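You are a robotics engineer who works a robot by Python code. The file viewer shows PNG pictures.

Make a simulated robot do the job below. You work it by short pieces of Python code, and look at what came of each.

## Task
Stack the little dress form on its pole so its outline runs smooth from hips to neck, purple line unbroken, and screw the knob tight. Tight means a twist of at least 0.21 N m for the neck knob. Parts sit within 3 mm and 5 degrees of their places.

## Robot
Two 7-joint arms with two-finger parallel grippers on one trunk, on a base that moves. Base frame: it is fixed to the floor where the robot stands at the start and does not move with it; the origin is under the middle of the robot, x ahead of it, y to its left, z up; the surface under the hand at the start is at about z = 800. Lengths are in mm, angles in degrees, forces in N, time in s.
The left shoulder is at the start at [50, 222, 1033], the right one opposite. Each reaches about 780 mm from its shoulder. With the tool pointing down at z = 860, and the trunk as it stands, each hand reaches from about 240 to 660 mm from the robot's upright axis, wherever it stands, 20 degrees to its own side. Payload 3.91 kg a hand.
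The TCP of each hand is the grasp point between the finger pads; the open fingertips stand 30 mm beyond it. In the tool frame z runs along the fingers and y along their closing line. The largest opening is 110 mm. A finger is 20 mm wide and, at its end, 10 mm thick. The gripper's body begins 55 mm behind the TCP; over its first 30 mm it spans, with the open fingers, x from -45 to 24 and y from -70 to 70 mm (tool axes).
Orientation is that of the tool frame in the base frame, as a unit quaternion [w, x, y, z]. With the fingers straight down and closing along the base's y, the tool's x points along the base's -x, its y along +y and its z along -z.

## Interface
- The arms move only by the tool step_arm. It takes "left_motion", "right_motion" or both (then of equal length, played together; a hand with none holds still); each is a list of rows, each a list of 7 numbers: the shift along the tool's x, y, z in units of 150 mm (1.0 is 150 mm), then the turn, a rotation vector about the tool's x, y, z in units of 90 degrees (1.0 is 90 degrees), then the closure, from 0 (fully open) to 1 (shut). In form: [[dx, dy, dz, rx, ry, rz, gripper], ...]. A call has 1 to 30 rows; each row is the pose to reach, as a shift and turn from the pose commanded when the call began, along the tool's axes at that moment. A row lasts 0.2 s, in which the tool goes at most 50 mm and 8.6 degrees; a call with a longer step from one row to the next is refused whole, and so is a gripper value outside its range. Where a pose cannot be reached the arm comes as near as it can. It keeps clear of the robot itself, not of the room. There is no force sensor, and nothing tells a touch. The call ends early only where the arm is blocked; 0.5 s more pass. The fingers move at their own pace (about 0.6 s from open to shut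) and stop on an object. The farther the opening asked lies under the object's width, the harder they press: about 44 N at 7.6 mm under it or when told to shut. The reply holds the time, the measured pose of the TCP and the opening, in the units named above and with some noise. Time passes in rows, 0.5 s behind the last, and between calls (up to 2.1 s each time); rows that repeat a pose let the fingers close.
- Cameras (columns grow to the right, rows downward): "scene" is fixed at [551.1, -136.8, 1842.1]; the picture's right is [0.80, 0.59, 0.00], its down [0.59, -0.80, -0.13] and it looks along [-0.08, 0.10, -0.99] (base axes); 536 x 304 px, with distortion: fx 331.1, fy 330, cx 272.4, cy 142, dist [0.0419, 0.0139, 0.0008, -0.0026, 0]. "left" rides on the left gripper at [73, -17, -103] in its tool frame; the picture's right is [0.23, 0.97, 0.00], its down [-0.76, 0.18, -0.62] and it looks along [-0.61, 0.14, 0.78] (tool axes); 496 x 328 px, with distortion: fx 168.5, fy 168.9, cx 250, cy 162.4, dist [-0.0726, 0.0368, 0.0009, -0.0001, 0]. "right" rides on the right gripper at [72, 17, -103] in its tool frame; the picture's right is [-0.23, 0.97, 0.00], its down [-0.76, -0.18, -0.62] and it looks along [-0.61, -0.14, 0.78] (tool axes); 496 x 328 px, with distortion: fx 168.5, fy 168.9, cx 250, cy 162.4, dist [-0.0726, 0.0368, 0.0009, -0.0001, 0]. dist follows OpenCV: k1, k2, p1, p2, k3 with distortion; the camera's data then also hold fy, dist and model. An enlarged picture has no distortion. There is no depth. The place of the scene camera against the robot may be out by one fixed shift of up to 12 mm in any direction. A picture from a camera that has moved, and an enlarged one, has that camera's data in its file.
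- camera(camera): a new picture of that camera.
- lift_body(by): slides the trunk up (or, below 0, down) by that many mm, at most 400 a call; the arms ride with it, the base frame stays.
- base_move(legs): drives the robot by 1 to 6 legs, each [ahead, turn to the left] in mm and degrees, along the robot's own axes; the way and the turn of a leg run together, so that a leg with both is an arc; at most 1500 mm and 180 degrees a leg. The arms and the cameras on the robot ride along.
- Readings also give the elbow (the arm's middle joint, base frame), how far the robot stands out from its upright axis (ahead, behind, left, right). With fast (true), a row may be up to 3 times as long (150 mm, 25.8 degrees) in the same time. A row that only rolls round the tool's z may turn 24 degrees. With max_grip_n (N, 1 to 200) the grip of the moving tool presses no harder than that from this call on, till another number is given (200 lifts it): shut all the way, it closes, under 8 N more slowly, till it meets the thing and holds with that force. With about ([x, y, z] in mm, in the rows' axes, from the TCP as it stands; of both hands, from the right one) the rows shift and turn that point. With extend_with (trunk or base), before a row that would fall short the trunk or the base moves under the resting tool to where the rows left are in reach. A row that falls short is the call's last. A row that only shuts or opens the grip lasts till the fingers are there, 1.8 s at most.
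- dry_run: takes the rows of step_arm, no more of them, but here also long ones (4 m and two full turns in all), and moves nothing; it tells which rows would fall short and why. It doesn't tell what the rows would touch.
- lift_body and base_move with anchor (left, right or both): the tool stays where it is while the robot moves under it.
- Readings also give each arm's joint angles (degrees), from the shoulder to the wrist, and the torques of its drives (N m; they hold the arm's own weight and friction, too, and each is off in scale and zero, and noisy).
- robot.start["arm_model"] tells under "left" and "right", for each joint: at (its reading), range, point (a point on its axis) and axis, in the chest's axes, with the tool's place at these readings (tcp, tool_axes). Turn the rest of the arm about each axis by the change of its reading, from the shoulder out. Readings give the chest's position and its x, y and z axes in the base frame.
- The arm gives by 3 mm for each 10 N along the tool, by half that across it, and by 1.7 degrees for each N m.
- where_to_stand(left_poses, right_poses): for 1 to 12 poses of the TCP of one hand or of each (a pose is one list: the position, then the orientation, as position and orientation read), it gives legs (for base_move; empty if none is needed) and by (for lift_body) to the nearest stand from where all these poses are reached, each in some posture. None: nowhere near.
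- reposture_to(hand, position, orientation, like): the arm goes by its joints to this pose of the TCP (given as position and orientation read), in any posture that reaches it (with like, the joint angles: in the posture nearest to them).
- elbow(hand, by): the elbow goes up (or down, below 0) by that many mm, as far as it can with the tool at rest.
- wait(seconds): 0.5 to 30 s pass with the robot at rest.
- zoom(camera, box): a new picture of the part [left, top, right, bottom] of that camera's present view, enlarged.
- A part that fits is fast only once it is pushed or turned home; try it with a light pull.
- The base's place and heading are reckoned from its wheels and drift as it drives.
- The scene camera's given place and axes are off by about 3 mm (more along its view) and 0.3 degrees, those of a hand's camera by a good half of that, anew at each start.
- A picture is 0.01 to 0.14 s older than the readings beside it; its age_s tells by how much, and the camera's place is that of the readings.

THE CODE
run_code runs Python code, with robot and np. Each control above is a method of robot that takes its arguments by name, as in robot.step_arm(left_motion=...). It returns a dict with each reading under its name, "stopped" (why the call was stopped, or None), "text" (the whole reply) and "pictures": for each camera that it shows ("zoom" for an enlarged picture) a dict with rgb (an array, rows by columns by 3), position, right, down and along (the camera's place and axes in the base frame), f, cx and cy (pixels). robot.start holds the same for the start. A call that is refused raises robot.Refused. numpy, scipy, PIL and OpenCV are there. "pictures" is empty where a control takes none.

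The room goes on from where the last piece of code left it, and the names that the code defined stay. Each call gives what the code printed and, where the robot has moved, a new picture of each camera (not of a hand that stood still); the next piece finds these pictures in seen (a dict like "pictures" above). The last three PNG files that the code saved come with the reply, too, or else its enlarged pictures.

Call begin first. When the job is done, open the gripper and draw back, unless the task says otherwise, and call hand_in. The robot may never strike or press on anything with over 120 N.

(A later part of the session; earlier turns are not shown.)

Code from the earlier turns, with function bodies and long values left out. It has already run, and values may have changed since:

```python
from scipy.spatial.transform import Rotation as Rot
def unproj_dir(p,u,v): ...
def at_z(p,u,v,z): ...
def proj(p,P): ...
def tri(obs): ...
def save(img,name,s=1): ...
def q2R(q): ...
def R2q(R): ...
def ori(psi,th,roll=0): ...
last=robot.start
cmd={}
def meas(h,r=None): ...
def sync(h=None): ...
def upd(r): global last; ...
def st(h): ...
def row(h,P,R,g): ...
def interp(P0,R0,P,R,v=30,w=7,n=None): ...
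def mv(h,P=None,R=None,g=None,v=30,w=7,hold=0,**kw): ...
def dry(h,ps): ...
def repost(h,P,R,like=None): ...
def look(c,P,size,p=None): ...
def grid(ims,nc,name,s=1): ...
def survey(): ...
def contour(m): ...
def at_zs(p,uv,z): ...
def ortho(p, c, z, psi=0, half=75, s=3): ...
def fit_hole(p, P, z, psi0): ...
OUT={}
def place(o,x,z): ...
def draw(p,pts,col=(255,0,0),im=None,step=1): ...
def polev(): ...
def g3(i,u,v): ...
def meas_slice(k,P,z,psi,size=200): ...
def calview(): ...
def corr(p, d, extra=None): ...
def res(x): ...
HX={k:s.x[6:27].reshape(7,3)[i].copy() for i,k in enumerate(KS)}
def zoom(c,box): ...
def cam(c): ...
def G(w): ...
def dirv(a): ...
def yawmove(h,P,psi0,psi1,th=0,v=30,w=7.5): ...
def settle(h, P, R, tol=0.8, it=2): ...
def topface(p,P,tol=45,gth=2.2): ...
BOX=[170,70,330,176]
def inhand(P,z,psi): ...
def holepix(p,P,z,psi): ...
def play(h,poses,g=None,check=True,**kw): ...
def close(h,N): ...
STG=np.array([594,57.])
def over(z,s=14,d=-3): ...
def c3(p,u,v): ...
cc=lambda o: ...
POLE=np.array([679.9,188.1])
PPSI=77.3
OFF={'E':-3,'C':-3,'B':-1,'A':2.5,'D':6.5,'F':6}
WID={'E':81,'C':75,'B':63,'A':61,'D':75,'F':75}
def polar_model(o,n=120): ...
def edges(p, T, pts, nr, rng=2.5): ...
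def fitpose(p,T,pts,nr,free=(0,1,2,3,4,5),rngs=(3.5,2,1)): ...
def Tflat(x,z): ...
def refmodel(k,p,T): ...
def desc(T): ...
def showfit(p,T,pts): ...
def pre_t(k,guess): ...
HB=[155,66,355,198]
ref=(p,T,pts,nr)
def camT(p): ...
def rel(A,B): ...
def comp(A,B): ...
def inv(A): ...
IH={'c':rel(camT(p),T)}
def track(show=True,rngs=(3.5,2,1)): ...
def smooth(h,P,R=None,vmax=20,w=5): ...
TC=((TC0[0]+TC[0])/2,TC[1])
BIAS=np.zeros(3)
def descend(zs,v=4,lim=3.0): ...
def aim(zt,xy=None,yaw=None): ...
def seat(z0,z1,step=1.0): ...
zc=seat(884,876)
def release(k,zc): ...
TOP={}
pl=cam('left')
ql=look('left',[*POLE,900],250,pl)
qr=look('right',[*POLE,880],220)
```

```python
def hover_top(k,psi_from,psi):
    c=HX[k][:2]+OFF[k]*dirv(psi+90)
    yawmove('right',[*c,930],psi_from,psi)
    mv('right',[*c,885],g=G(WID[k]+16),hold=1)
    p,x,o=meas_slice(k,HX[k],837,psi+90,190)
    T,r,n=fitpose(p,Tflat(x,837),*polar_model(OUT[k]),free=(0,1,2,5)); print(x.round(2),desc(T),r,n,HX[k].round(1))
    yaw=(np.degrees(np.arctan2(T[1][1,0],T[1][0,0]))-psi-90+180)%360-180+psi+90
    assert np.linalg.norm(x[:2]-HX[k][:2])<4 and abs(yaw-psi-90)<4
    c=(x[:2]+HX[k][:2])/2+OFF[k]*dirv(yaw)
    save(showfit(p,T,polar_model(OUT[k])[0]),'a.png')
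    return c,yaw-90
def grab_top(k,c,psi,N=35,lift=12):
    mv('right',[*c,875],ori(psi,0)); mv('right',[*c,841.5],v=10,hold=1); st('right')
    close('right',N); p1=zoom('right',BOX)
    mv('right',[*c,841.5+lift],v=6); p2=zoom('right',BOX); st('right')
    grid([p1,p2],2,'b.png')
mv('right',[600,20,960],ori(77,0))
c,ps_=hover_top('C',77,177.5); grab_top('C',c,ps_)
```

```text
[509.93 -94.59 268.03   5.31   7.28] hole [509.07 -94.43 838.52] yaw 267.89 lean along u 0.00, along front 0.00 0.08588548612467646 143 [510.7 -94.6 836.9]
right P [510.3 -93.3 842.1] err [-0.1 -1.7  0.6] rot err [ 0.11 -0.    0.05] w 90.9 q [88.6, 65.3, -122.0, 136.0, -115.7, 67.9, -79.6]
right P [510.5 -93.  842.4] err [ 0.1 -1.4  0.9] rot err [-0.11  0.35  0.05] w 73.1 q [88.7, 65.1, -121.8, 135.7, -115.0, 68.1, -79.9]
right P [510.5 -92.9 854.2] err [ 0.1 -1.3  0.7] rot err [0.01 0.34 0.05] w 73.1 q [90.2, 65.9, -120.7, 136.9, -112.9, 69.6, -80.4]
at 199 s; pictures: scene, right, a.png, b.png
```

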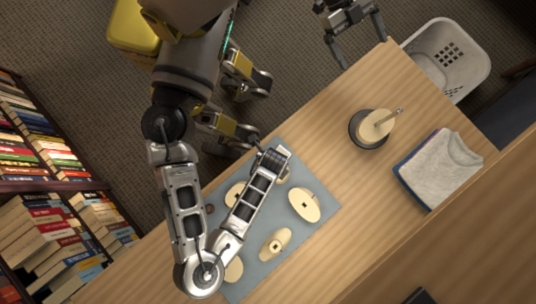

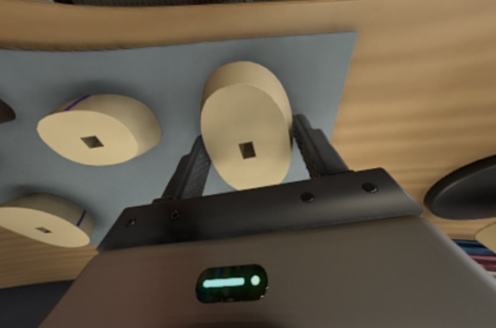

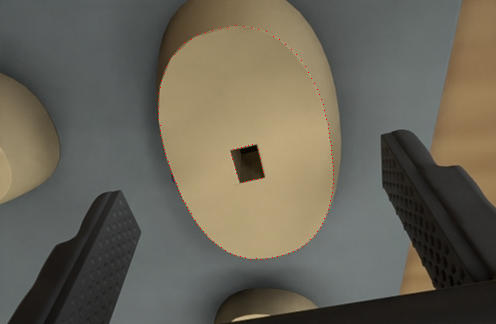

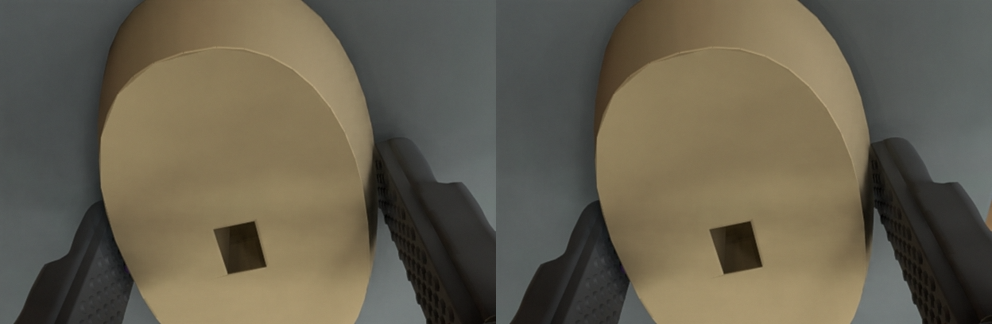

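```python
def setdown(k):
    mv('right',[*STG,839],v=6)
    for z in (836,835,834,833,832):
        mv('right',[*STG,z]); e=meas('right')[0][2]-z; print(z,round(e,1),last['right_joint torques'])
        if e>1.6 or z<=833.5: break
    mv('right',g=G(WID[k]+24),hold=3)
    mv('right',[*STG,890],v=20)
smooth('right',[*STG,853],ori(77.3,0),vmax=14,w=6); p1=zoom('right',BOX)
setdown('C')
ref=pre_t('C',STG-OFF['C']*dirv(167.3))
IH={'c':rel(camT(ref[0]),ref[1])}
grid([p1,showfit(*ref[:3])],2,'a.png')
```

```text
836 0.4 [11.53, 0.24, 5.3, 1.49, -0.11, -0.02, 0.12]
835 -0.1 [11.6, 0.06, 5.23, 1.53, -0.14, -0.02, 0.09]
834 0.7 [12.15, 0.23, 4.95, 1.75, -0.03, 0.09, 0.12]
833 1.7 [10.59, 0.03, 4.56, 1.03, -0.19, 0.03, 0.13]
[590.53  56.29 167.54   5.33   7.29] hole [590.51  55.98 830.69] yaw 167.62 lean along u 0.00, along front 0.00 0.09351749974585444 117
right P [590.1  40.9 830.5] err [-0.4 -1.1  0. ] rot err [-0.14 -0.14 -0.32] w 96.9 q [50.0, 64.3, -90.8, 116.5, -143.5, 12.0, 21.6]
hole [591.12  55.74 829.5 ] yaw 167.84 lean along u 0.00, along front 0.00 [591.12  55.74 167.54   5.34   7.27] 127
at 213 s; pictures: scene, right, a.png
```

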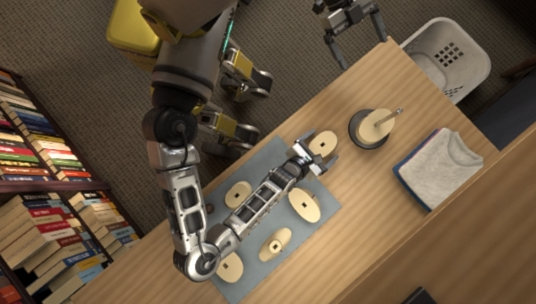

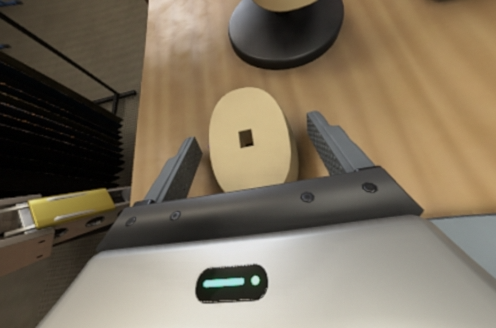

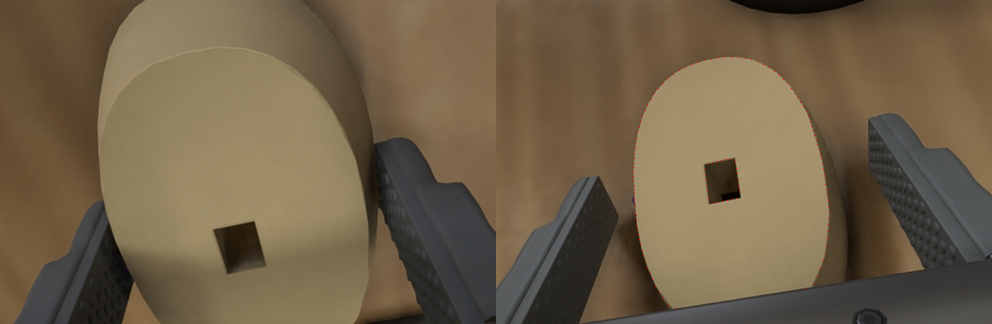

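```python
def lift_t(N=35):
    close('right',N); track(rngs=(5,3.5,2,1))
    mv('right',cmd['right'][0]+[0,0,10],v=5); T=track()
    upd(robot.wait(seconds=1)); T=track(); IH['aim']=IH['c']
    return np.degrees(np.arccos(T[1][2,2]))
def to_pole(z=1116):
    smooth('right',[*cmd['right'][0][:2],1122]); track(); IH['aim']=IH['c']
    smooth('right',*aim(z)); track()
    ql=look('left',[*POLE,1085],130); grid([np.rot90(ql['rgb'],2),showfit(IH['p'],IH['T'],ref[2])],2,'a.png',1.5)
t=lift_t(); print(t)
if t<2: to_pole()
```

```text
right P [590.9  41.4 830.3] err [ 0.4 -0.6 -0.2] rot err [-0.02 -0.12 -0.22] w 72.2 q [50.0, 64.3, -91.0, 116.4, -143.3, 11.8, 21.4]
hole [591.75  56.44 830.94] yaw 168.08 lean along u -0.06, along front 0.04 | slip [-0.2   0.02  0.59] res 0.04 n 127 w 72.2 err [ 0.4 -0.6 -0.2]
hole [590.1   57.   839.83] yaw 168.10 lean along u 0.04, along front 0.00 | slip [ 0.01 -0.01  0.01] res 0.03 n 127 w 72.2 err [-0.7 -1.3 -0.1]
hole [590.21  56.91 839.99] yaw 168.11 lean along u 0.00, along front 0.02 | slip [-0.    0.01  0.01] res 0.03 n 126 w 72.2 err [-0.5 -1.3  0. ]
code52:6: RuntimeWarning: invalid value encountered in arccos
  return np.degrees(np.arccos(T[1][2,2]))
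nan
at 217 s; pictures: scene, right, 523_zoom.png, 526_zoom.png, 528_zoom.png
```

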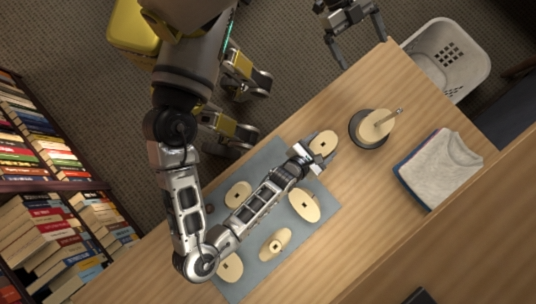

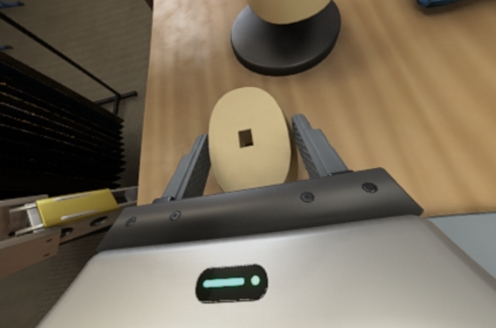

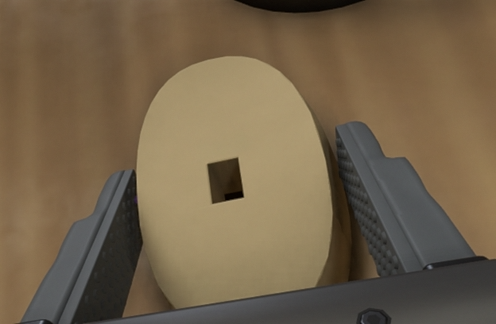

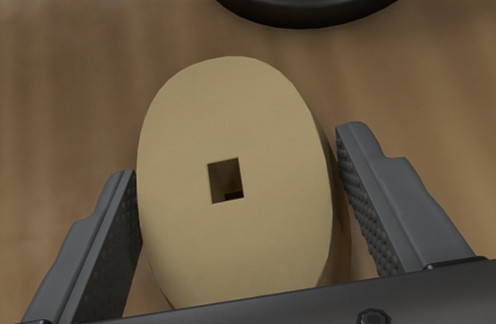

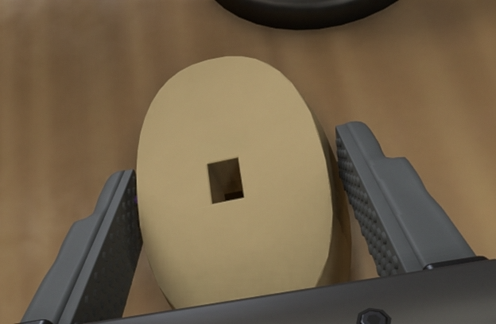

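```python
def orth(M):
    U,S_,Vt=np.linalg.svd(M); return U@Vt
def rel(A,B): return orth(A[1]).T@(B[0]-A[0]),orth(A[1].T@B[1])
def comp(A,B): return A[0]+orth(A[1])@B[0],orth(A[1]@B[1])
def lift_t(N=35):
    close('right',N); track(rngs=(5,3.5,2,1))
    mv('right',cmd['right'][0]+[0,0,10],v=5); T=track()
    upd(robot.wait(seconds=1)); T=track(); IH['aim']=IH['c']
    return np.degrees(np.arccos(min(1,T[1][2,2])))
sync_ok=cmd['right']; cmd['right']=(sync_ok[0],orth(sync_ok[1]))
to_pole()
```

```text
hole [ 590.7    56.1  1121.12] yaw 167.99 lean along u 0.05, along front -0.13 | slip [ 0.01 -0.1   0.13] res 0.04 n 114 w 72.2 err [-1.2  0.5  0.2]
hole [ 679.54  189.06 1117.25] yaw 167.63 lean along u 0.02, along front -0.20 | slip [-0.03  0.   -0.03] res 0.04 n 112 w 72.2 err [0.2 1.2 0.5]
at 225 s; pictures: scene, right, a.png
```

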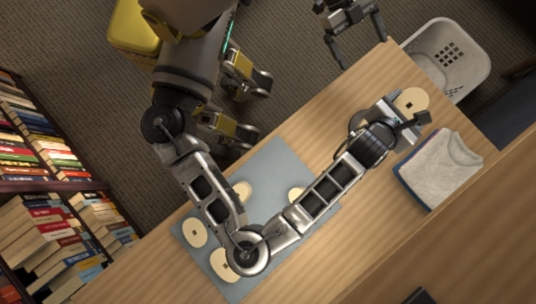

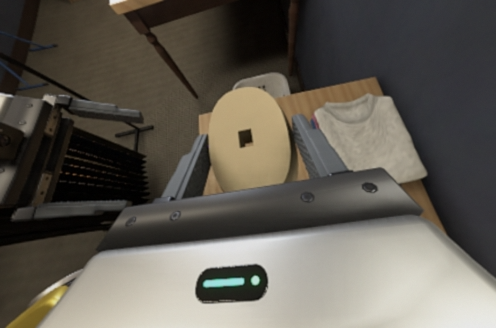

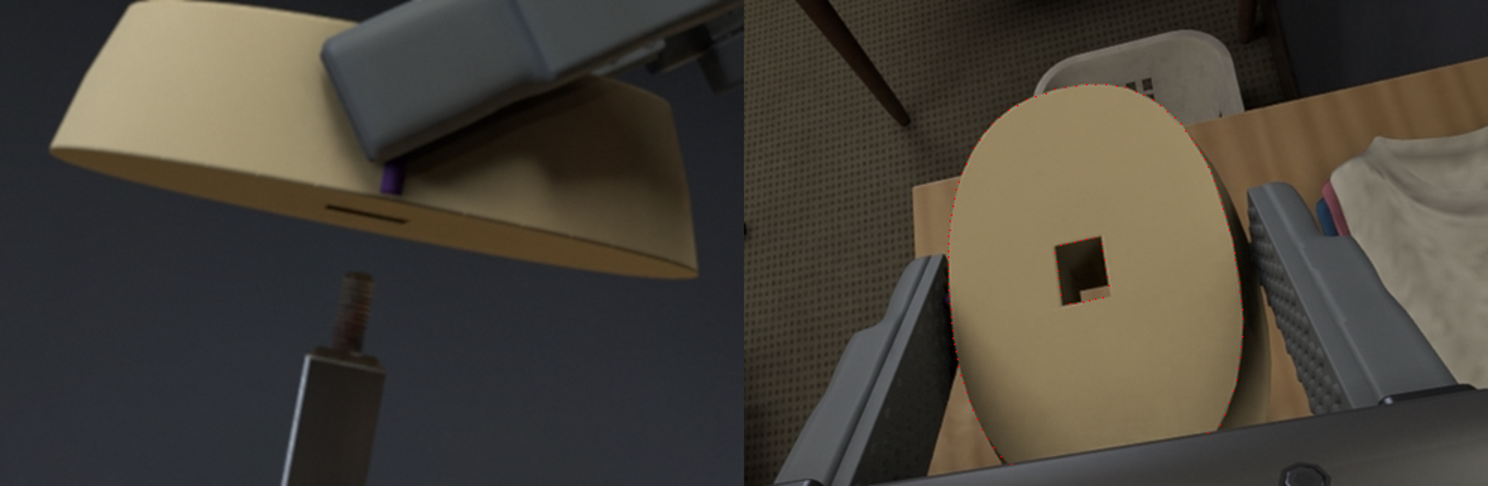

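```python
def thread(ztop):
    global ref
    if not descend([1108,1098,1094,1091,1088,1084,1076]): return None
    m=np.hypot(*ref[2].T)>12; m&=~((ref[2][:,1]<-20)&(ref[2][:,0]>5)); ref=(ref[0],ref[1],ref[2][m],ref[3][m])
    zs=[z for z in np.arange(1062,ztop+10,-20)]+[ztop+5]
    if not descend(zs,v=6): return None
    return seat(ztop+2.5,ztop-6)
zc=thread(913); print(zc)
def shot(z):
    pl=cam('left'); ql=look('left',[*POLE,z],250,pl); qr=look('right',[*POLE,z],220)
    grid([np.rot90(ql['rgb'],2)]+([qr] if qr else []),2,'a.png',1.5)
shot(915)
```

```text
hole [ 681.49  187.42 1108.98] yaw 167.58 lean along u 0.04, along front -0.06 | slip [-0.01 -0.02 -0.  ] res 0.04 n 112 w 72.2 err [ 1.5 -1.4 -0.3]
hole [ 681.24  188.23 1099.45] yaw 167.58 lean along u 0.03, along front -0.18 | slip [0. 0. 0.] res 0.04 n 112 w 72.2 err [ 1.1 -0.4 -0.2]
hole [ 681.67  187.51 1096.97] yaw 167.56 lean along u 0.04, along front -0.16 | slip [0.01 0.03 0.  ] res 0.04 n 112 w 72.2 err [ 2.   0.1 -1.2]
hole [ 682.31  188.56 1093.38] yaw 167.55 lean along u 0.07, along front -0.05 | slip [-0.   -0.01 -0.01] res 0.04 n 112 w 72.2 err [ 1.8 -0.1  0.1]
hole [ 680.86  187.67 1091.79] yaw 167.66 lean along u -0.13, along front -0.12 | slip [-0.    0.01 -0.01] res 0.04 n 112 w 72.2 err [0.4 0.1 2.4]
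hole [ 681.08  188.29 1085.01] yaw 167.61 lean along u 0.10, along front -0.24 | slip [-0.    0.04 -0.03] res 0.04 n 112 w 72.2 err [ 0.7 -0.6 -1. ]
hole [ 680.07  189.04 1077.66] yaw 167.68 lean along u 0.07, along front -0.20 | slip [0.   0.   0.03] res 0.04 n 112 w 72.2 err [ 0.6 -2.6 -1.4]
hole [ 680.08  187.21 1063.58] yaw 167.74 lean along u 0.14, along front 0.01 | slip [-0.03 -0.04  0.02] res 0.04 n 71 w 72.2 err [-0.7 -0.4 -0.3]
hole [ 679.76  188.36 1044.12] yaw 167.62 lean along u 0.12, along front -0.37 | slip [ 0.07  0.11 -0.07] res 0.03 n 71 w 72.2 err [ 0.9 -0.4 -0.5]
hole [ 679.93  188.43 1023.39] yaw 167.60 lean along u 0.09, along front -0.64 | slip [ 0.03 -0.   -0.08] res 0.03 n 72 w 72.2 err [ 0.9 -1.5  0.9]
hole [ 679.3   188.42 1002.22] yaw 167.63 lean along u 0.10, along front -0.40 | slip [-0.04 -0.02  0.03] res 0.04 n 72 w 72.2 err [ 1.2 -0.5  0.6]
hole [680.81 188.46 984.69] yaw 167.64 lean along u 0.08, along front -0.49 | slip [ 0.01  0.01 -0.  ] res 0.03 n 73 w 72.2 err [ 0.3 -0.6 -0.1]
hole [680.34 188.09 962.9 ] yaw 167.65 lean along u 0.03, along front -0.46 | slip [-0.01  0.01 -0.05] res 0.04 n 73 w 72.2 err [-0.  -0.   0.2]
hole [680.63 188.49 942.92] yaw 167.63 lean along u 0.03, along front -0.16 | slip [-0.02 -0.01  0.04] res 0.04 n 73 w 72.2 err [ 0.1 -1.7  0.4]
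hole [678.24 188.86 918.6 ] yaw 167.58 lean along u -0.03, along front -0.23 | slip [-0.02 -0.08 -0.01] res 0.05 n 75 w 72.2 err [1.1 0.7 0.7]
915.5 [-0.1 -0.5  0.4] [-0.43  1.36 -0.17 -0.83 -0.01  0.11 -0.04]
914.5 [-0.7 -0.5  0.5] [-0.28  0.51 -0.12 -0.49  0.    0.03 -0.04]
913.5 [-0.2 -1.6 -0.1] [-0.31  0.23 -0.13 -0.57 -0.05  0.04  0.  ]
912.5 [-0.1 -0.6 -1.9] [ 0.38  0.02 -0.06 -0.45 -0.04 -0.04  0.  ]
911.5 [ 1.1  0.1 -0.1] [ 1.1   0.55 -0.02 -0.89 -0.02 -0.03 -0.05]
910.5 [ 0.4 -0.8  1.5] [ 0.    0.36  0.01 -0.69 -0.07  0.04  0.01]
909.5 [ 0.4 -0.7  2.3] [-0.76  0.55 -0.48 -0.73 -0.01  0.19  0.01]
908.5 [ 0.4 -0.7  3.3] [-2.09  0.21 -1.48 -1.02  0.09  0.51 -0.09]
908.5
at 242 s; pictures: scene, right, a.png
```

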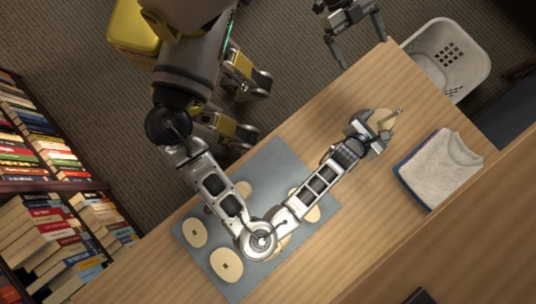

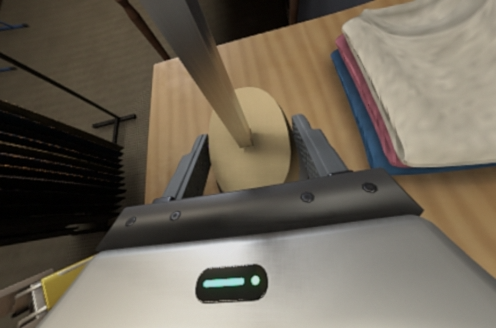

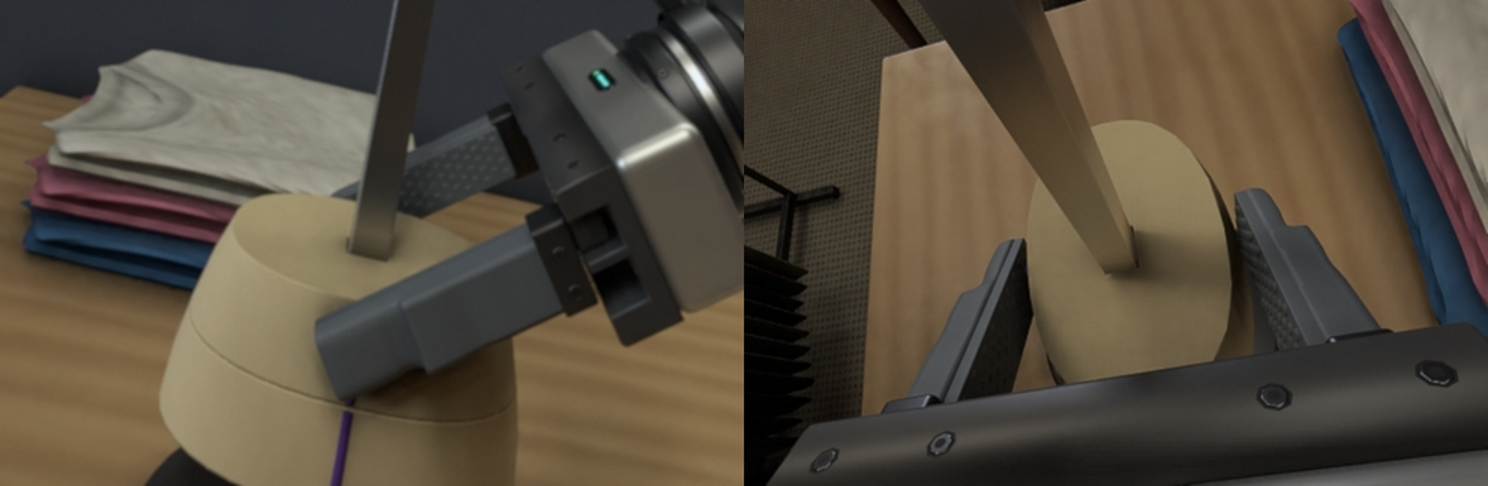

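```python
TOP['C']=release('C',zc); shot(915); BIAS[0]-=0.9
import shutil; shutil.copy('a.png','c.png')
mv('right',[600,20,960],ori(77,0))
c,ps_=hover_top('B',77,83); grab_top('B',c,ps_)
```

```text
released hole [679.13 188.44 912.09] yaw 167.52 lean along u -0.22, along front -0.24 0.04484647605641805 79 99.1
right hand would fall short: row 7, 8, 9, 10 (row 7: joint 4 at its end (1 is at the shoulder); short by 7.0 mm and 0.0 degrees; the last pose is in reach with the trunk moved by -200.0 mm; with extend_with the robot looks for a place from which the rows are in reach)
Traceback (most recent call last):
  File "code50", line 4, in hover_top
    yawmove('right',[*c,930],psi_from,psi)
    ~~~~~~~^^^^^^^^^^^^^^^^^^^^^^^^^^^^^^^
  File "code28", line 9, in yawmove
    for i in range(0,n,20): play(h,ps[i:i+20])
                            ~~~~^^^^^^^^^^^^^^
  File "code35", line 7, in play
    r=_play(h,poses[i:i+30],g,check,**kw)
  File "code15", line 9, in play
    if 'every row is in reach' not in t: print(t); raise RuntimeError('out of reach')
                                                   ^^^^^^^^^^^^^^^^^^^^^^^^^^^^^^^^^^
RuntimeError: out of reach
at 248 s; pictures: scene, right, a.png, c.png
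```

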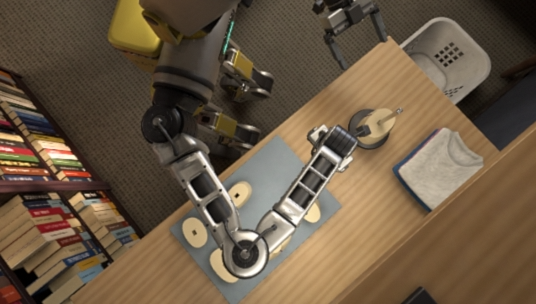

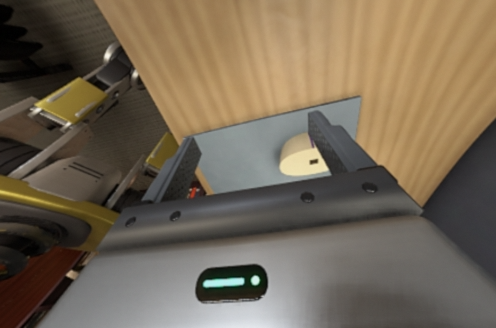

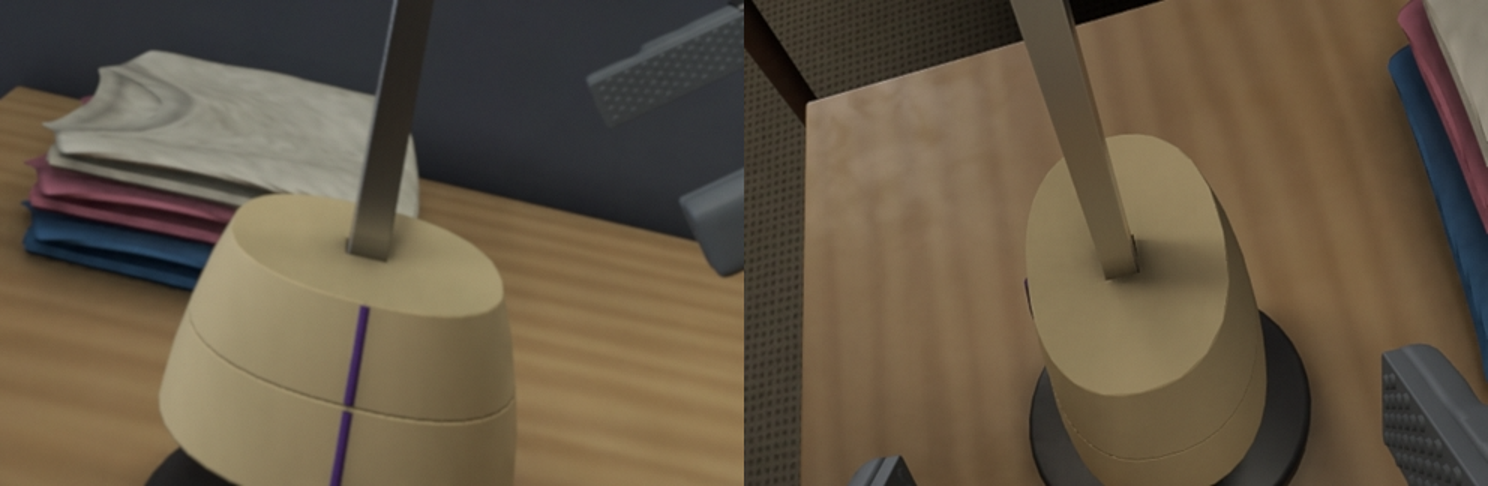

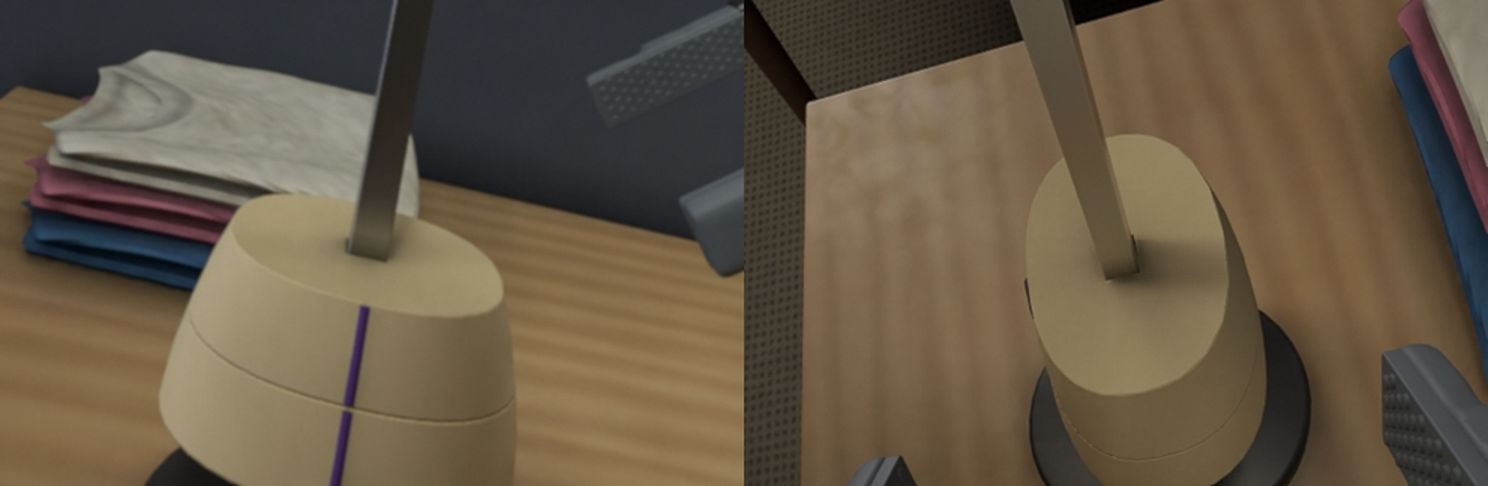

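```python
print(last['chest position'],last['trunk travel left (down, up)'])
r=upd(robot.lift_body(by=45,anchor='both')); r=upd(robot.wait(seconds=2)); print(r['chest position'],r['chest axes']); st('right'); st('left')
mv('right',[570,-80,900]); st('right')
dry('right',interp(*cmd['right'],np.array([476,-225,885.]),ori(83,0))+[(np.array([476,-225,z]),ori(83,0)) for z in (860,840)])
```

```text
[170.5, 19.1, 1155.3] [-404.0, 79.0]
[170.9, 19.6, 1197.9] [[0.9246, 0.381, 0.0], [-0.381, 0.9246, 0.0], [0.0, 0.0, 1.0]]
right P [600.7  19.3 959.7] err [ 0.7 -0.7 -0.3] rot err [-0.23  0.11  0.09] w 99.1 q [95.2, 44.4, -105.7, 112.9, -91.2, 77.6, 13.5]
left P [ 508.7  262.9 1075. ] err [-1.3  0.9  0. ] rot err [0.01 0.12 0.06] w 110.0 q [84.6, 63.3, -91.8, 141.1, -144.9, 45.3, -120.6]
right P [570.6 -80.1 901.2] err [ 0.6 -0.1  1.2] rot err [-0.07  0.09  0.09] w 99.1 q [88.8, 63.6, -112.6, 125.6, -104.6, 71.4, 9.8]
every row is in reach
at 253 s; pictures: scene, right
```

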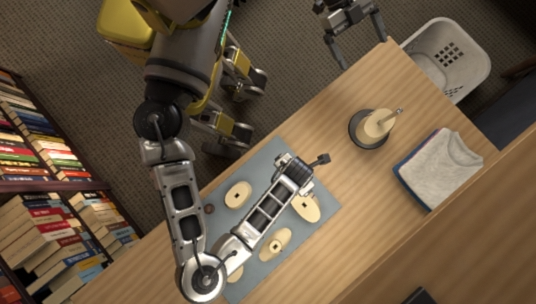

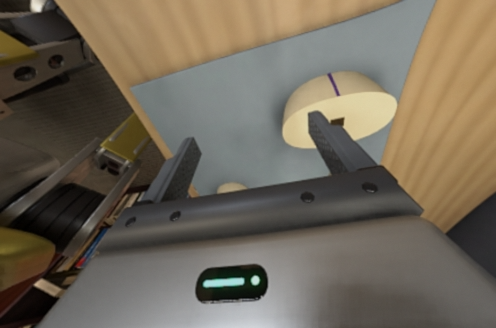

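```python
def hover_top(k,psi_from,psi,zh=895):
    c=HX[k][:2]+OFF[k]*dirv(psi+90)
    yawmove('right',[*c,zh],psi_from,psi)
    mv('right',[*c,885],g=G(WID[k]+16),hold=1)
    p,x,o=meas_slice(k,HX[k],837,psi+90,190)
    T,r,n=fitpose(p,Tflat(x,837),*polar_model(OUT[k]),free=(0,1,2,5)); print(x.round(2),desc(T),r,n,HX[k].round(1))
    yaw=(np.degrees(np.arctan2(T[1][1,0],T[1][0,0]))-psi-90+180)%360-180+psi+90
    assert np.linalg.norm(x[:2]-HX[k][:2])<4 and abs(yaw-psi-90)<4
    c=(x[:2]+HX[k][:2])/2+OFF[k]*dirv(yaw)
    save(showfit(p,T,polar_model(OUT[k])[0]),'a.png')
    return c,yaw-90
c,ps_=hover_top('B',77,83); grab_top('B',c,ps_)
```

```text
[ 474.96 -225.62  174.05    5.36    7.29] hole [ 475.23 -224.69  838.8 ] yaw 173.82 lean along u 0.00, along front 0.00 0.0867741705953462 144 [ 475.4 -224.9  836.9]
right P [ 477.  -225.6  841.5] err [ 0.8 -0.2  0. ] rot err [-0.14  0.49 -0.15] w 79.1 q [75.6, 97.4, -122.9, 137.7, -127.1, 59.0, -11.0]
right P [ 476.9 -225.5  841.4] err [ 0.7 -0.1 -0.1] rot err [-0.14  0.49 -0.15] w 60.9 q [75.5, 97.4, -122.9, 137.7, -127.1, 59.0, -11.0]
right P [ 476.3 -225.3  853.8] err [0.1 0.1 0.3] rot err [-0.14  0.49 -0.15] w 60.9 q [76.2, 99.3, -120.8, 139.3, -124.9, 61.1, -12.6]
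at 260 s; pictures: scene, right, a.png, b.png
```

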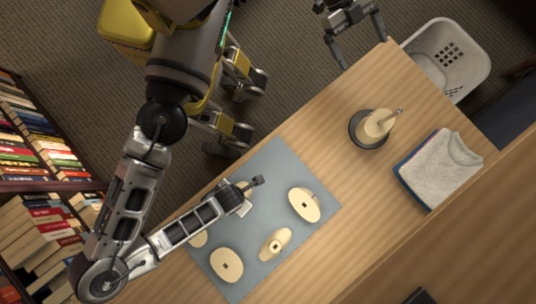

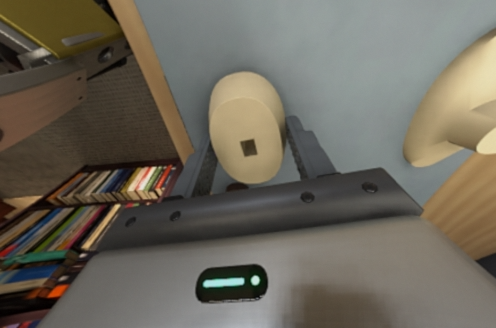

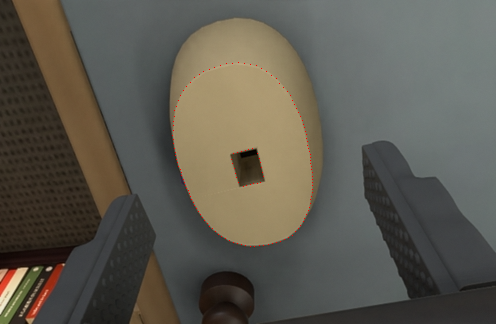

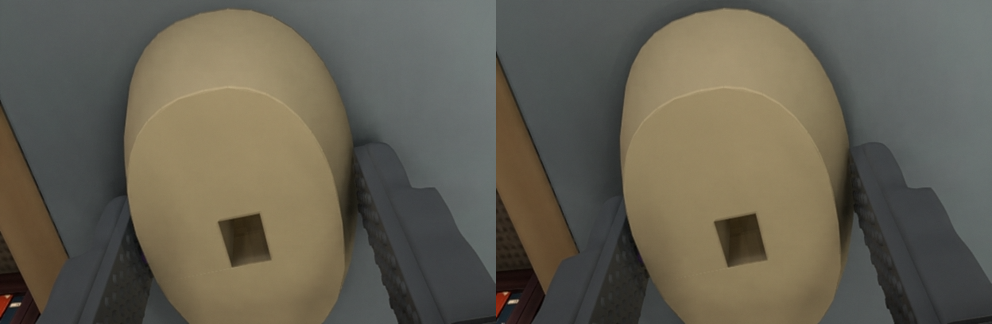

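```python
def restage(k):
    global ref,IH
    setdown(k)
    ref=pre_t(k,STG-OFF[k]*dirv(167.3))
    IH={'c':rel(camT(ref[0]),ref[1])}
    save(showfit(*ref[:3]),'b.png')
smooth('right',[525,-60,853],ori(77.3,0),vmax=16); smooth('right',[*STG,853],vmax=16)
restage('B')
t=lift_t(); print(t)
if t<2: to_pole()
```

```text
836 0.0 [11.42, 0.08, 4.92, 1.72, -0.13, -0.03, 0.08]
835 -0.6 [11.56, 0.27, 4.91, 1.58, -0.12, -0.03, 0.09]
834 0.4 [11.61, 0.34, 5.0, 1.64, -0.13, -0.02, 0.11]
833 1.4 [11.23, 0.32, 5.03, 1.61, 0.06, -0.01, 0.06]
[594.4   57.55 167.35   5.39   7.34] hole [594.43  56.33 832.85] yaw 167.51 lean along u 0.00, along front 0.00 0.0915953834043724 128
right P [592.8  42.1 830.5] err [ 0.5 -1.6  0. ] rot err [-0.26  0.09 -0.3 ] w 84.8 q [44.6, 60.7, -88.9, 110.2, -144.9, 8.9, 19.8]
hole [593.68  59.5  829.5 ] yaw 166.27 lean along u 0.00, along front 0.00 [593.68  59.5  167.44   5.34   7.28] 144
right P [592.8  42.1 830.4] err [ 0.5 -1.6 -0.1] rot err [-0.24  0.23 -0.22] w 60.7 q [44.6, 60.7, -88.9, 110.2, -144.9, 8.9, 19.8]
hole [594.7   59.24 830.01] yaw 166.03 lean along u 0.02, along front 0.95 | slip [ 1.09 -0.27  0.6 ] res 0.03 n 144 w 60.7 err [ 0.5 -1.6 -0.1]
hole [593.77  58.39 840.39] yaw 165.93 lean along u -0.01, along front 1.07 | slip [ 0.01 -0.02  0.01] res 0.03 n 144 w 60.7 err [ 0.5 -1.6  0.5]
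hole [594.    58.44 840.43] yaw 165.93 lean along u -0.01, along front 1.10 | slip [-0.01 -0.01  0.01] res 0.03 n 144 w 60.7 err [ 0.6 -1.6  0.5]
1.1019327029646422
hole [ 597.15   58.89 1121.72] yaw 166.09 lean along u 0.07, along front 0.90 | slip [ 0.03 -0.03  0.08] res 0.04 n 144 w 60.7 err [ 1.7 -0.7  1.1]
hole [ 680.72  189.12 1117.39] yaw 167.58 lean along u 0.38, along front 0.03 | slip [-0.03  0.01 -0.03] res 0.03 n 133 w 60.7 err [1.2 0.4 0. ]
at 288 s; pictures: scene, right, b.png, a.png
```

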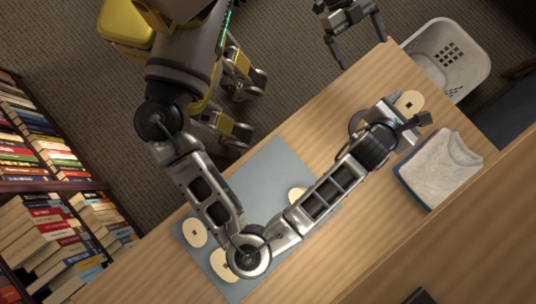

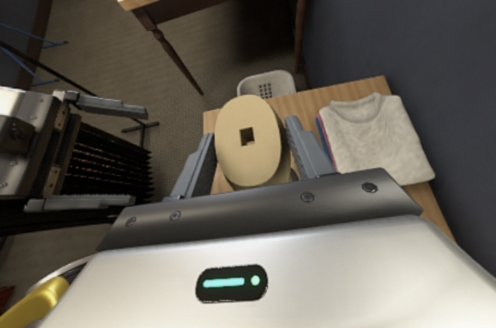

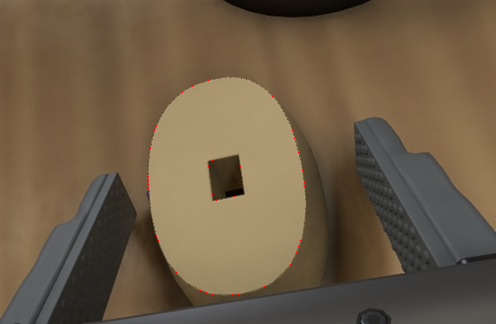

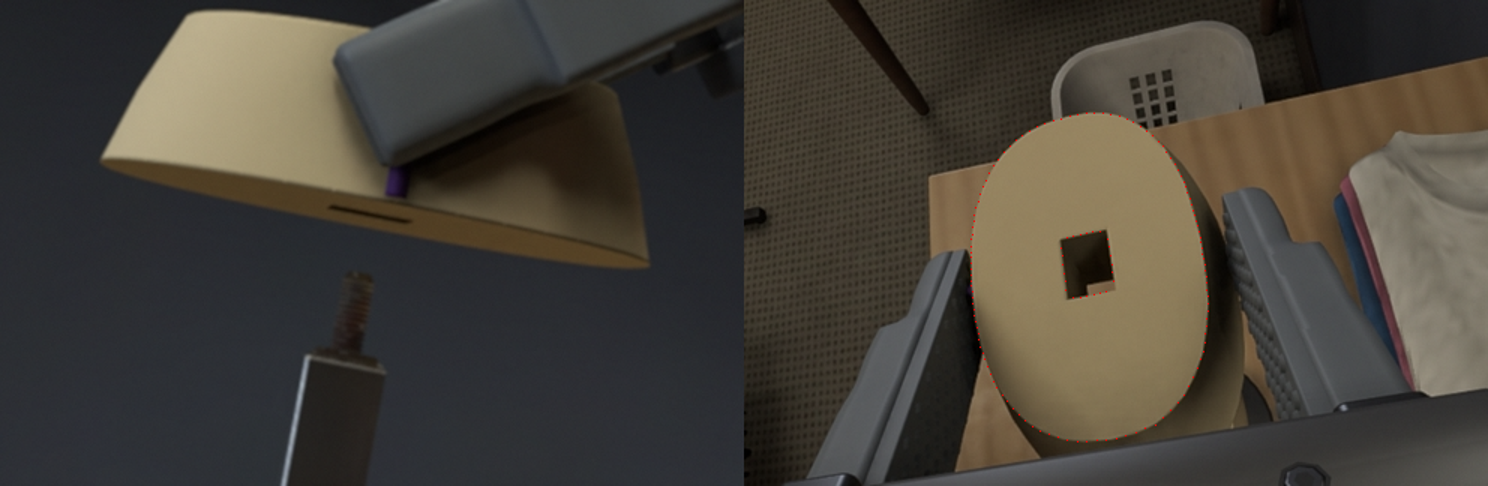

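```python
def reframe(dy):
    global ref
    Rz=Rot.from_euler('z',dy,degrees=True).as_matrix()
    ref=(ref[0],(ref[1][0],ref[1][1]@Rz),ref[2]@Rz[:2,:2],ref[3]@Rz[:2,:2])
    for k in ('c','aim'):
        if k in IH: IH[k]=(IH[k][0],IH[k][1]@Rz)
reframe(1.2)
_refmodel=refmodel
def refmodel(k,p,T):
    T,pts,nr,x=_refmodel(k,p,T)
    dy=(x[2]+0.1-np.degrees(np.arctan2(T[1][1,0],T[1][0,0]))+180)%360-180
    Rz=Rot.from_euler('z',dy,degrees=True).as_matrix()
    return (T[0],T[1]@Rz),pts@Rz[:2,:2],nr@Rz[:2,:2],x
zc=thread(939); print(zc); shot(940)
```

```text
hole [ 680.66  189.47 1108.88] yaw 167.43 lean along u 0.30, along front 0.03 | slip [-0.    0.01 -0.04] res 0.03 n 133 w 60.7 err [ 1.3  0.1 -0.7]
hole [ 680.1   188.74 1099.7 ] yaw 167.42 lean along u 0.31, along front 0.01 | slip [-0.    0.01 -0.01] res 0.03 n 132 w 60.7 err [ 0.9  0.1 -0.7]
hole [ 679.71  189.46 1095.12] yaw 167.34 lean along u 0.30, along front -0.00 | slip [ 0.01 -0.01  0.01] res 0.03 n 133 w 60.7 err [ 0.8  0.3 -1.1]
hole [ 680.05  189.3  1092.51] yaw 167.39 lean along u 0.36, along front -0.03 | slip [-0.    0.    0.01] res 0.03 n 135 w 60.7 err [-0.3  1.5  1.2]
hole [ 679.78  188.58 1088.93] yaw 167.47 lean along u 0.47, along front 0.17 | slip [-0.01 -0.    0.04] res 0.03 n 133 w 60.7 err [ 1.5 -1.4  0.6]
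hole [ 680.41  187.47 1084.98] yaw 167.40 lean along u 0.30, along front 0.07 | slip [ 0.01  0.01 -0.04] res 0.03 n 133 w 60.7 err [ 0.1 -0.1 -0.2]
hole [ 679.15  188.02 1077.67] yaw 167.45 lean along u 0.42, along front 0.14 | slip [-0.01 -0.    0.01] res 0.03 n 135 w 60.7 err [ 0.9 -0.5 -0.5]
hole [ 679.69  187.05 1063.48] yaw 167.44 lean along u 0.34, along front 0.05 | slip [0.   0.01 0.01] res 0.02 n 97 w 60.7 err [ 2.1  1.2 -0.1]
hole [ 680.43  188.12 1042.77] yaw 167.33 lean along u 0.27, along front -0.20 | slip [ 0.01  0.01 -0.09] res 0.03 n 102 w 60.7 err [ 1.4 -0.6 -1.1]
hole [ 680.47  188.17 1022.47] yaw 167.27 lean along u 0.20, along front -0.28 | slip [ 0.01  0.03 -0.06] res 0.02 n 102 w 60.7 err [ 2.3 -1.1  0.1]
hole [ 679.87  187.49 1003.79] yaw 167.30 lean along u 0.24, along front -0.55 | slip [ 0.01  0.01 -0.06] res 0.03 n 101 w 60.7 err [ 1.2 -1.1 -0.2]
hole [679.21 188.36 985.1 ] yaw 167.23 lean along u 0.22, along front -0.51 | slip [ 0.01  0.01 -0.01] res 0.03 n 101 w 60.7 err [ 0.8 -0.2 -0.6]
hole [680.12 188.49 963.29] yaw 167.30 lean along u 0.14, along front -0.47 | slip [-0.   -0.    0.02] res 0.02 n 100 w 60.7 err [ 0.2 -0.4  0.3]
hole [679.4  187.66 944.63] yaw 167.24 lean along u 0.25, along front -0.60 | slip [ 0.    0.01 -0.04] res 0.03 n 102 w 60.7 err [ 1.5  0.1 -0.6]
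941.5 [-1.  -0.   0.5] [-0.32 -0.06 -0.1  -0.23  0.02 -0.01 -0.05]
940.5 [ 0.4 -1.   0.2] [-0.3  -0.09 -0.19 -0.04  0.09 -0.03 -0.06]
939.5 [ 1.3 -0.4  0.1] [-0.34 -0.08 -0.06 -0.19  0.01 -0.03 -0.08]
938.5 [ 1.3 -0.4  0.6] [-0.84  0.83 -0.51 -0.22  0.2   0.24 -0.1 ]
937.5 [ 1.2 -0.8  1.9] [-1.41  0.47 -1.02 -0.54  0.12  0.34 -0.1 ]
936.5 [ 1.2 -0.8  2.9] [-2.32  0.14 -1.76 -0.96  0.15  0.64 -0.15]
936.5
at 303 s; pictures: scene, right, a.png
```

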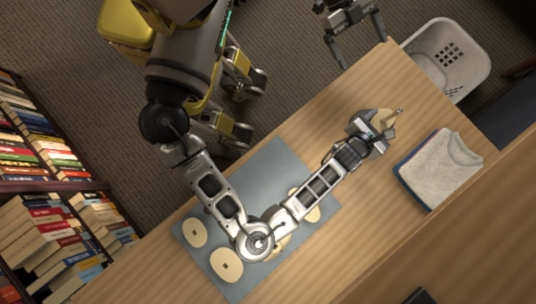

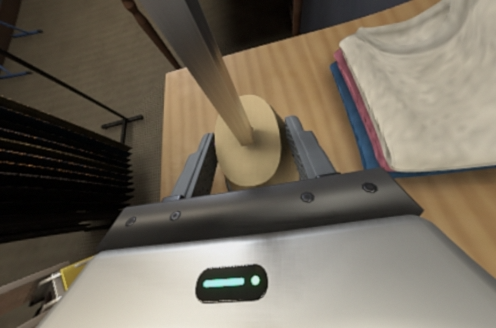

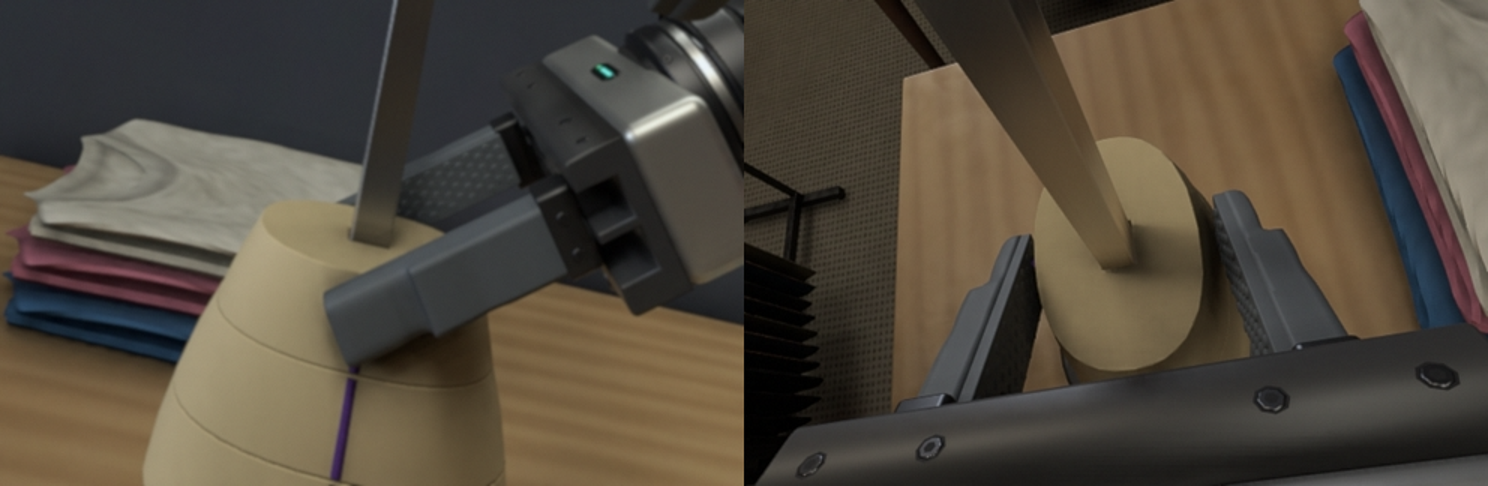

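```python
TOP['B']=release('B',zc); shot(940); shutil.copy('a.png','c.png')
mv('right',[600,20,960],ori(77,0)); mv('right',[570,-120,900]); yawmove('right',[540,-300,900],77,10)
c,ps_=hover_top('A',10,-21.6); grab_top('A',c,ps_)
```

```text
released hole [680.18 188.26 940.21] yaw 167.25 lean along u -0.31, along front -0.27 0.034213018973076124 104 86.6
[ 441.69 -384.06   69.09    5.4     7.32] hole [ 442.33 -384.54  838.59] yaw 68.78 lean along u 0.00, along front 0.00 0.09636922409578855 144 [ 441.5 -384.2  836.7]
right P [ 443.2 -382.2  842.3] err [ 0.7 -0.4  0.8] rot err [0.04 0.23 0.01] w 77.0 q [79.9, 129.4, -124.0, 125.6, -111.7, 53.0, 45.2]
right P [ 443.3 -382.2  842.3] err [ 0.8 -0.4  0.8] rot err [-0.09  0.13  0.01] w 59.2 q [79.9, 129.4, -124.1, 125.6, -111.8, 53.0, 45.2]
right P [ 442.7 -382.6  854.9] err [ 0.2 -0.8  1.4] rot err [-0.07  0.25  0.01] w 59.2 q [78.7, 130.7, -121.3, 126.9, -110.2, 54.4, 44.2]
at 319 s; pictures: scene, right, c.png, a.png, b.png
```

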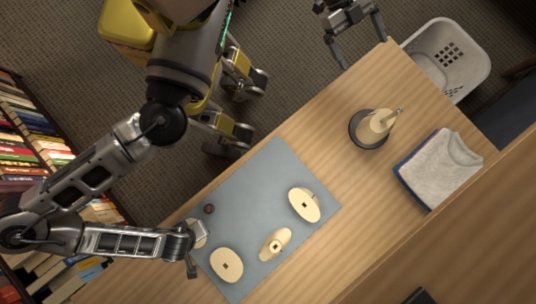

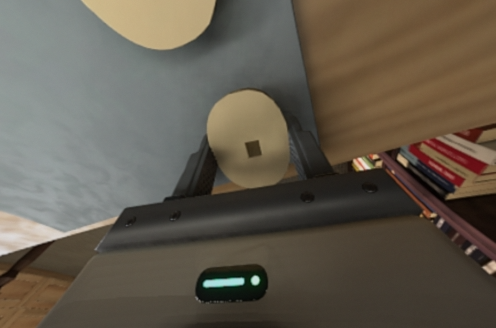

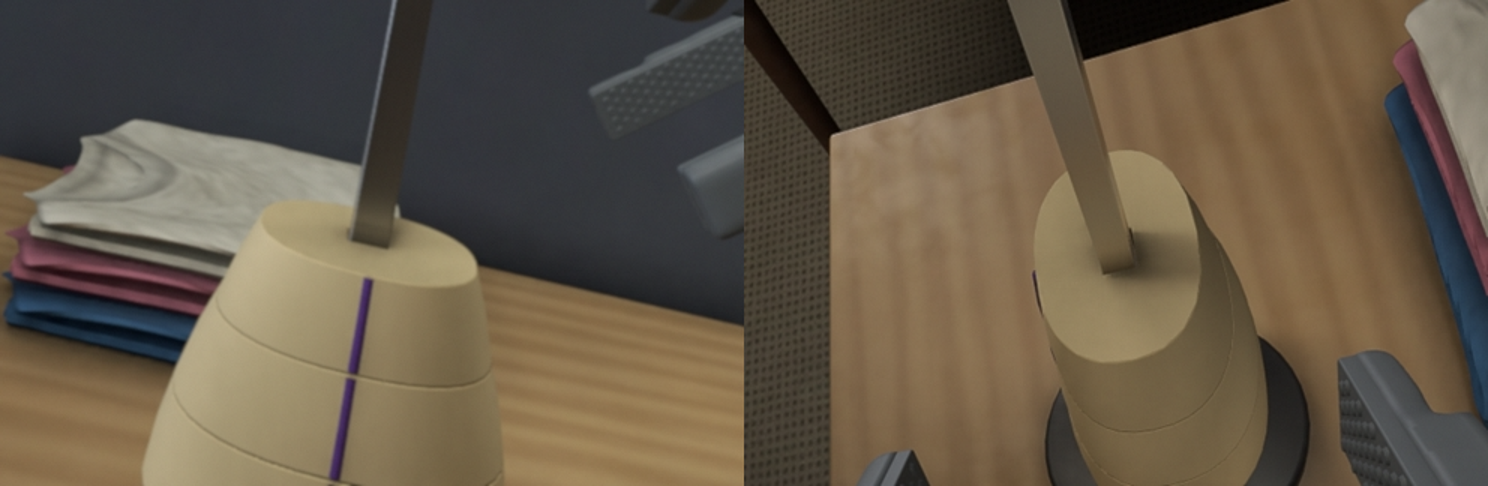

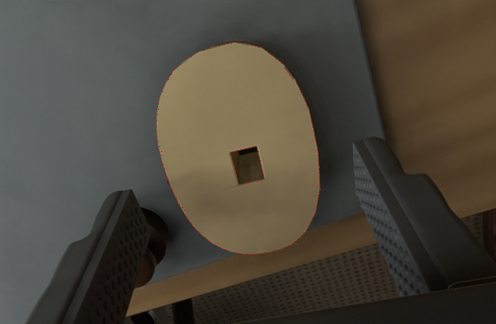

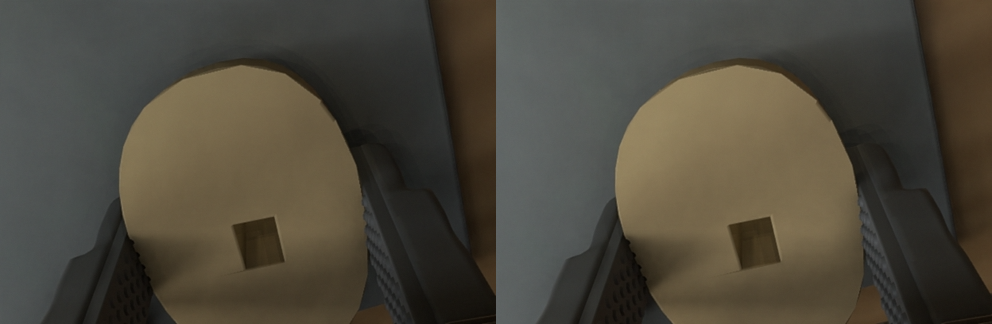

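```python
print(last['right_elbow'])
smooth('right',[*c,890],vmax=12); smooth('right',[535,-270,890],ori(10,0),vmax=16); smooth('right',[535,-230,855],vmax=16)
smooth('right',[525,-60,853],ori(60,0),vmax=16); smooth('right',[*STG,853],ori(77.3,0),vmax=16)
restage('A')
t=lift_t(); print(t)
if t<2: to_pole()
```

```text
[225.5, -453.0, 1215.4]
836 0.8 [11.63, 0.3, 5.06, 1.53, -0.15, 0.0, 0.11]
835 1.8 [11.4, 0.23, 5.01, 1.58, -0.15, 0.02, 0.12]
[596.79  53.81 167.07   5.34   7.29] hole [596.8   53.37 831.07] yaw 167.00 lean along u 0.00, along front 0.00 0.09771745936318936 119
right P [593.4  40.1 832.8] err [ 2.2 -0.6  2.3] rot err [-0.08  0.03  0.28] w 82.8 q [43.9, 61.6, -87.7, 111.2, -142.9, 9.4, 17.7]
hole [595.31  53.82 829.5 ] yaw 167.32 lean along u 0.00, along front 0.00 [595.31  53.82 167.22   5.32   7.25] 132
right P [593.3  40.3 833.1] err [ 2.1 -0.4  2.6] rot err [0.11 0.05 0.21] w 58.9 q [44.0, 61.6, -87.8, 111.2, -142.7, 9.1, 17.6]
hole [597.47  53.58 829.76] yaw 167.43 lean along u -0.19, along front 0.61 | slip [ 1.05 -0.29 -0.22] res 0.04 n 113 w 58.9 err [ 2.1 -0.4  2.6]
hole [597.99  53.16 839.35] yaw 167.34 lean along u -0.25, along front 0.55 | slip [-0.    0.05 -0.08] res 0.04 n 112 w 58.9 err [ 0.1 -0.2  0. ]
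hole [597.86  53.01 839.16] yaw 167.32 lean along u -0.21, along front 0.53 | slip [-0.01 -0.01  0.03] res 0.04 n 110 w 58.9 err [-0.  -0.4 -0.2]
0.5713585698502313
hole [ 598.51   54.1  1119.92] yaw 167.08 lean along u -0.22, along front 0.22 | slip [ 0.01  0.02 -0.02] res 0.06 n 103 w 58.9 err [ 2.2 -0.5 -1.3]
hole [ 680.88  187.69 1117.71] yaw 167.54 lean along u 0.01, along front 0.11 | slip [-0.05  0.01 -0.02] res 0.05 n 106 w 58.9 err [ 0.7 -0.9 -0.3]
at 351 s; pictures: scene, right, b.png, a.png
```

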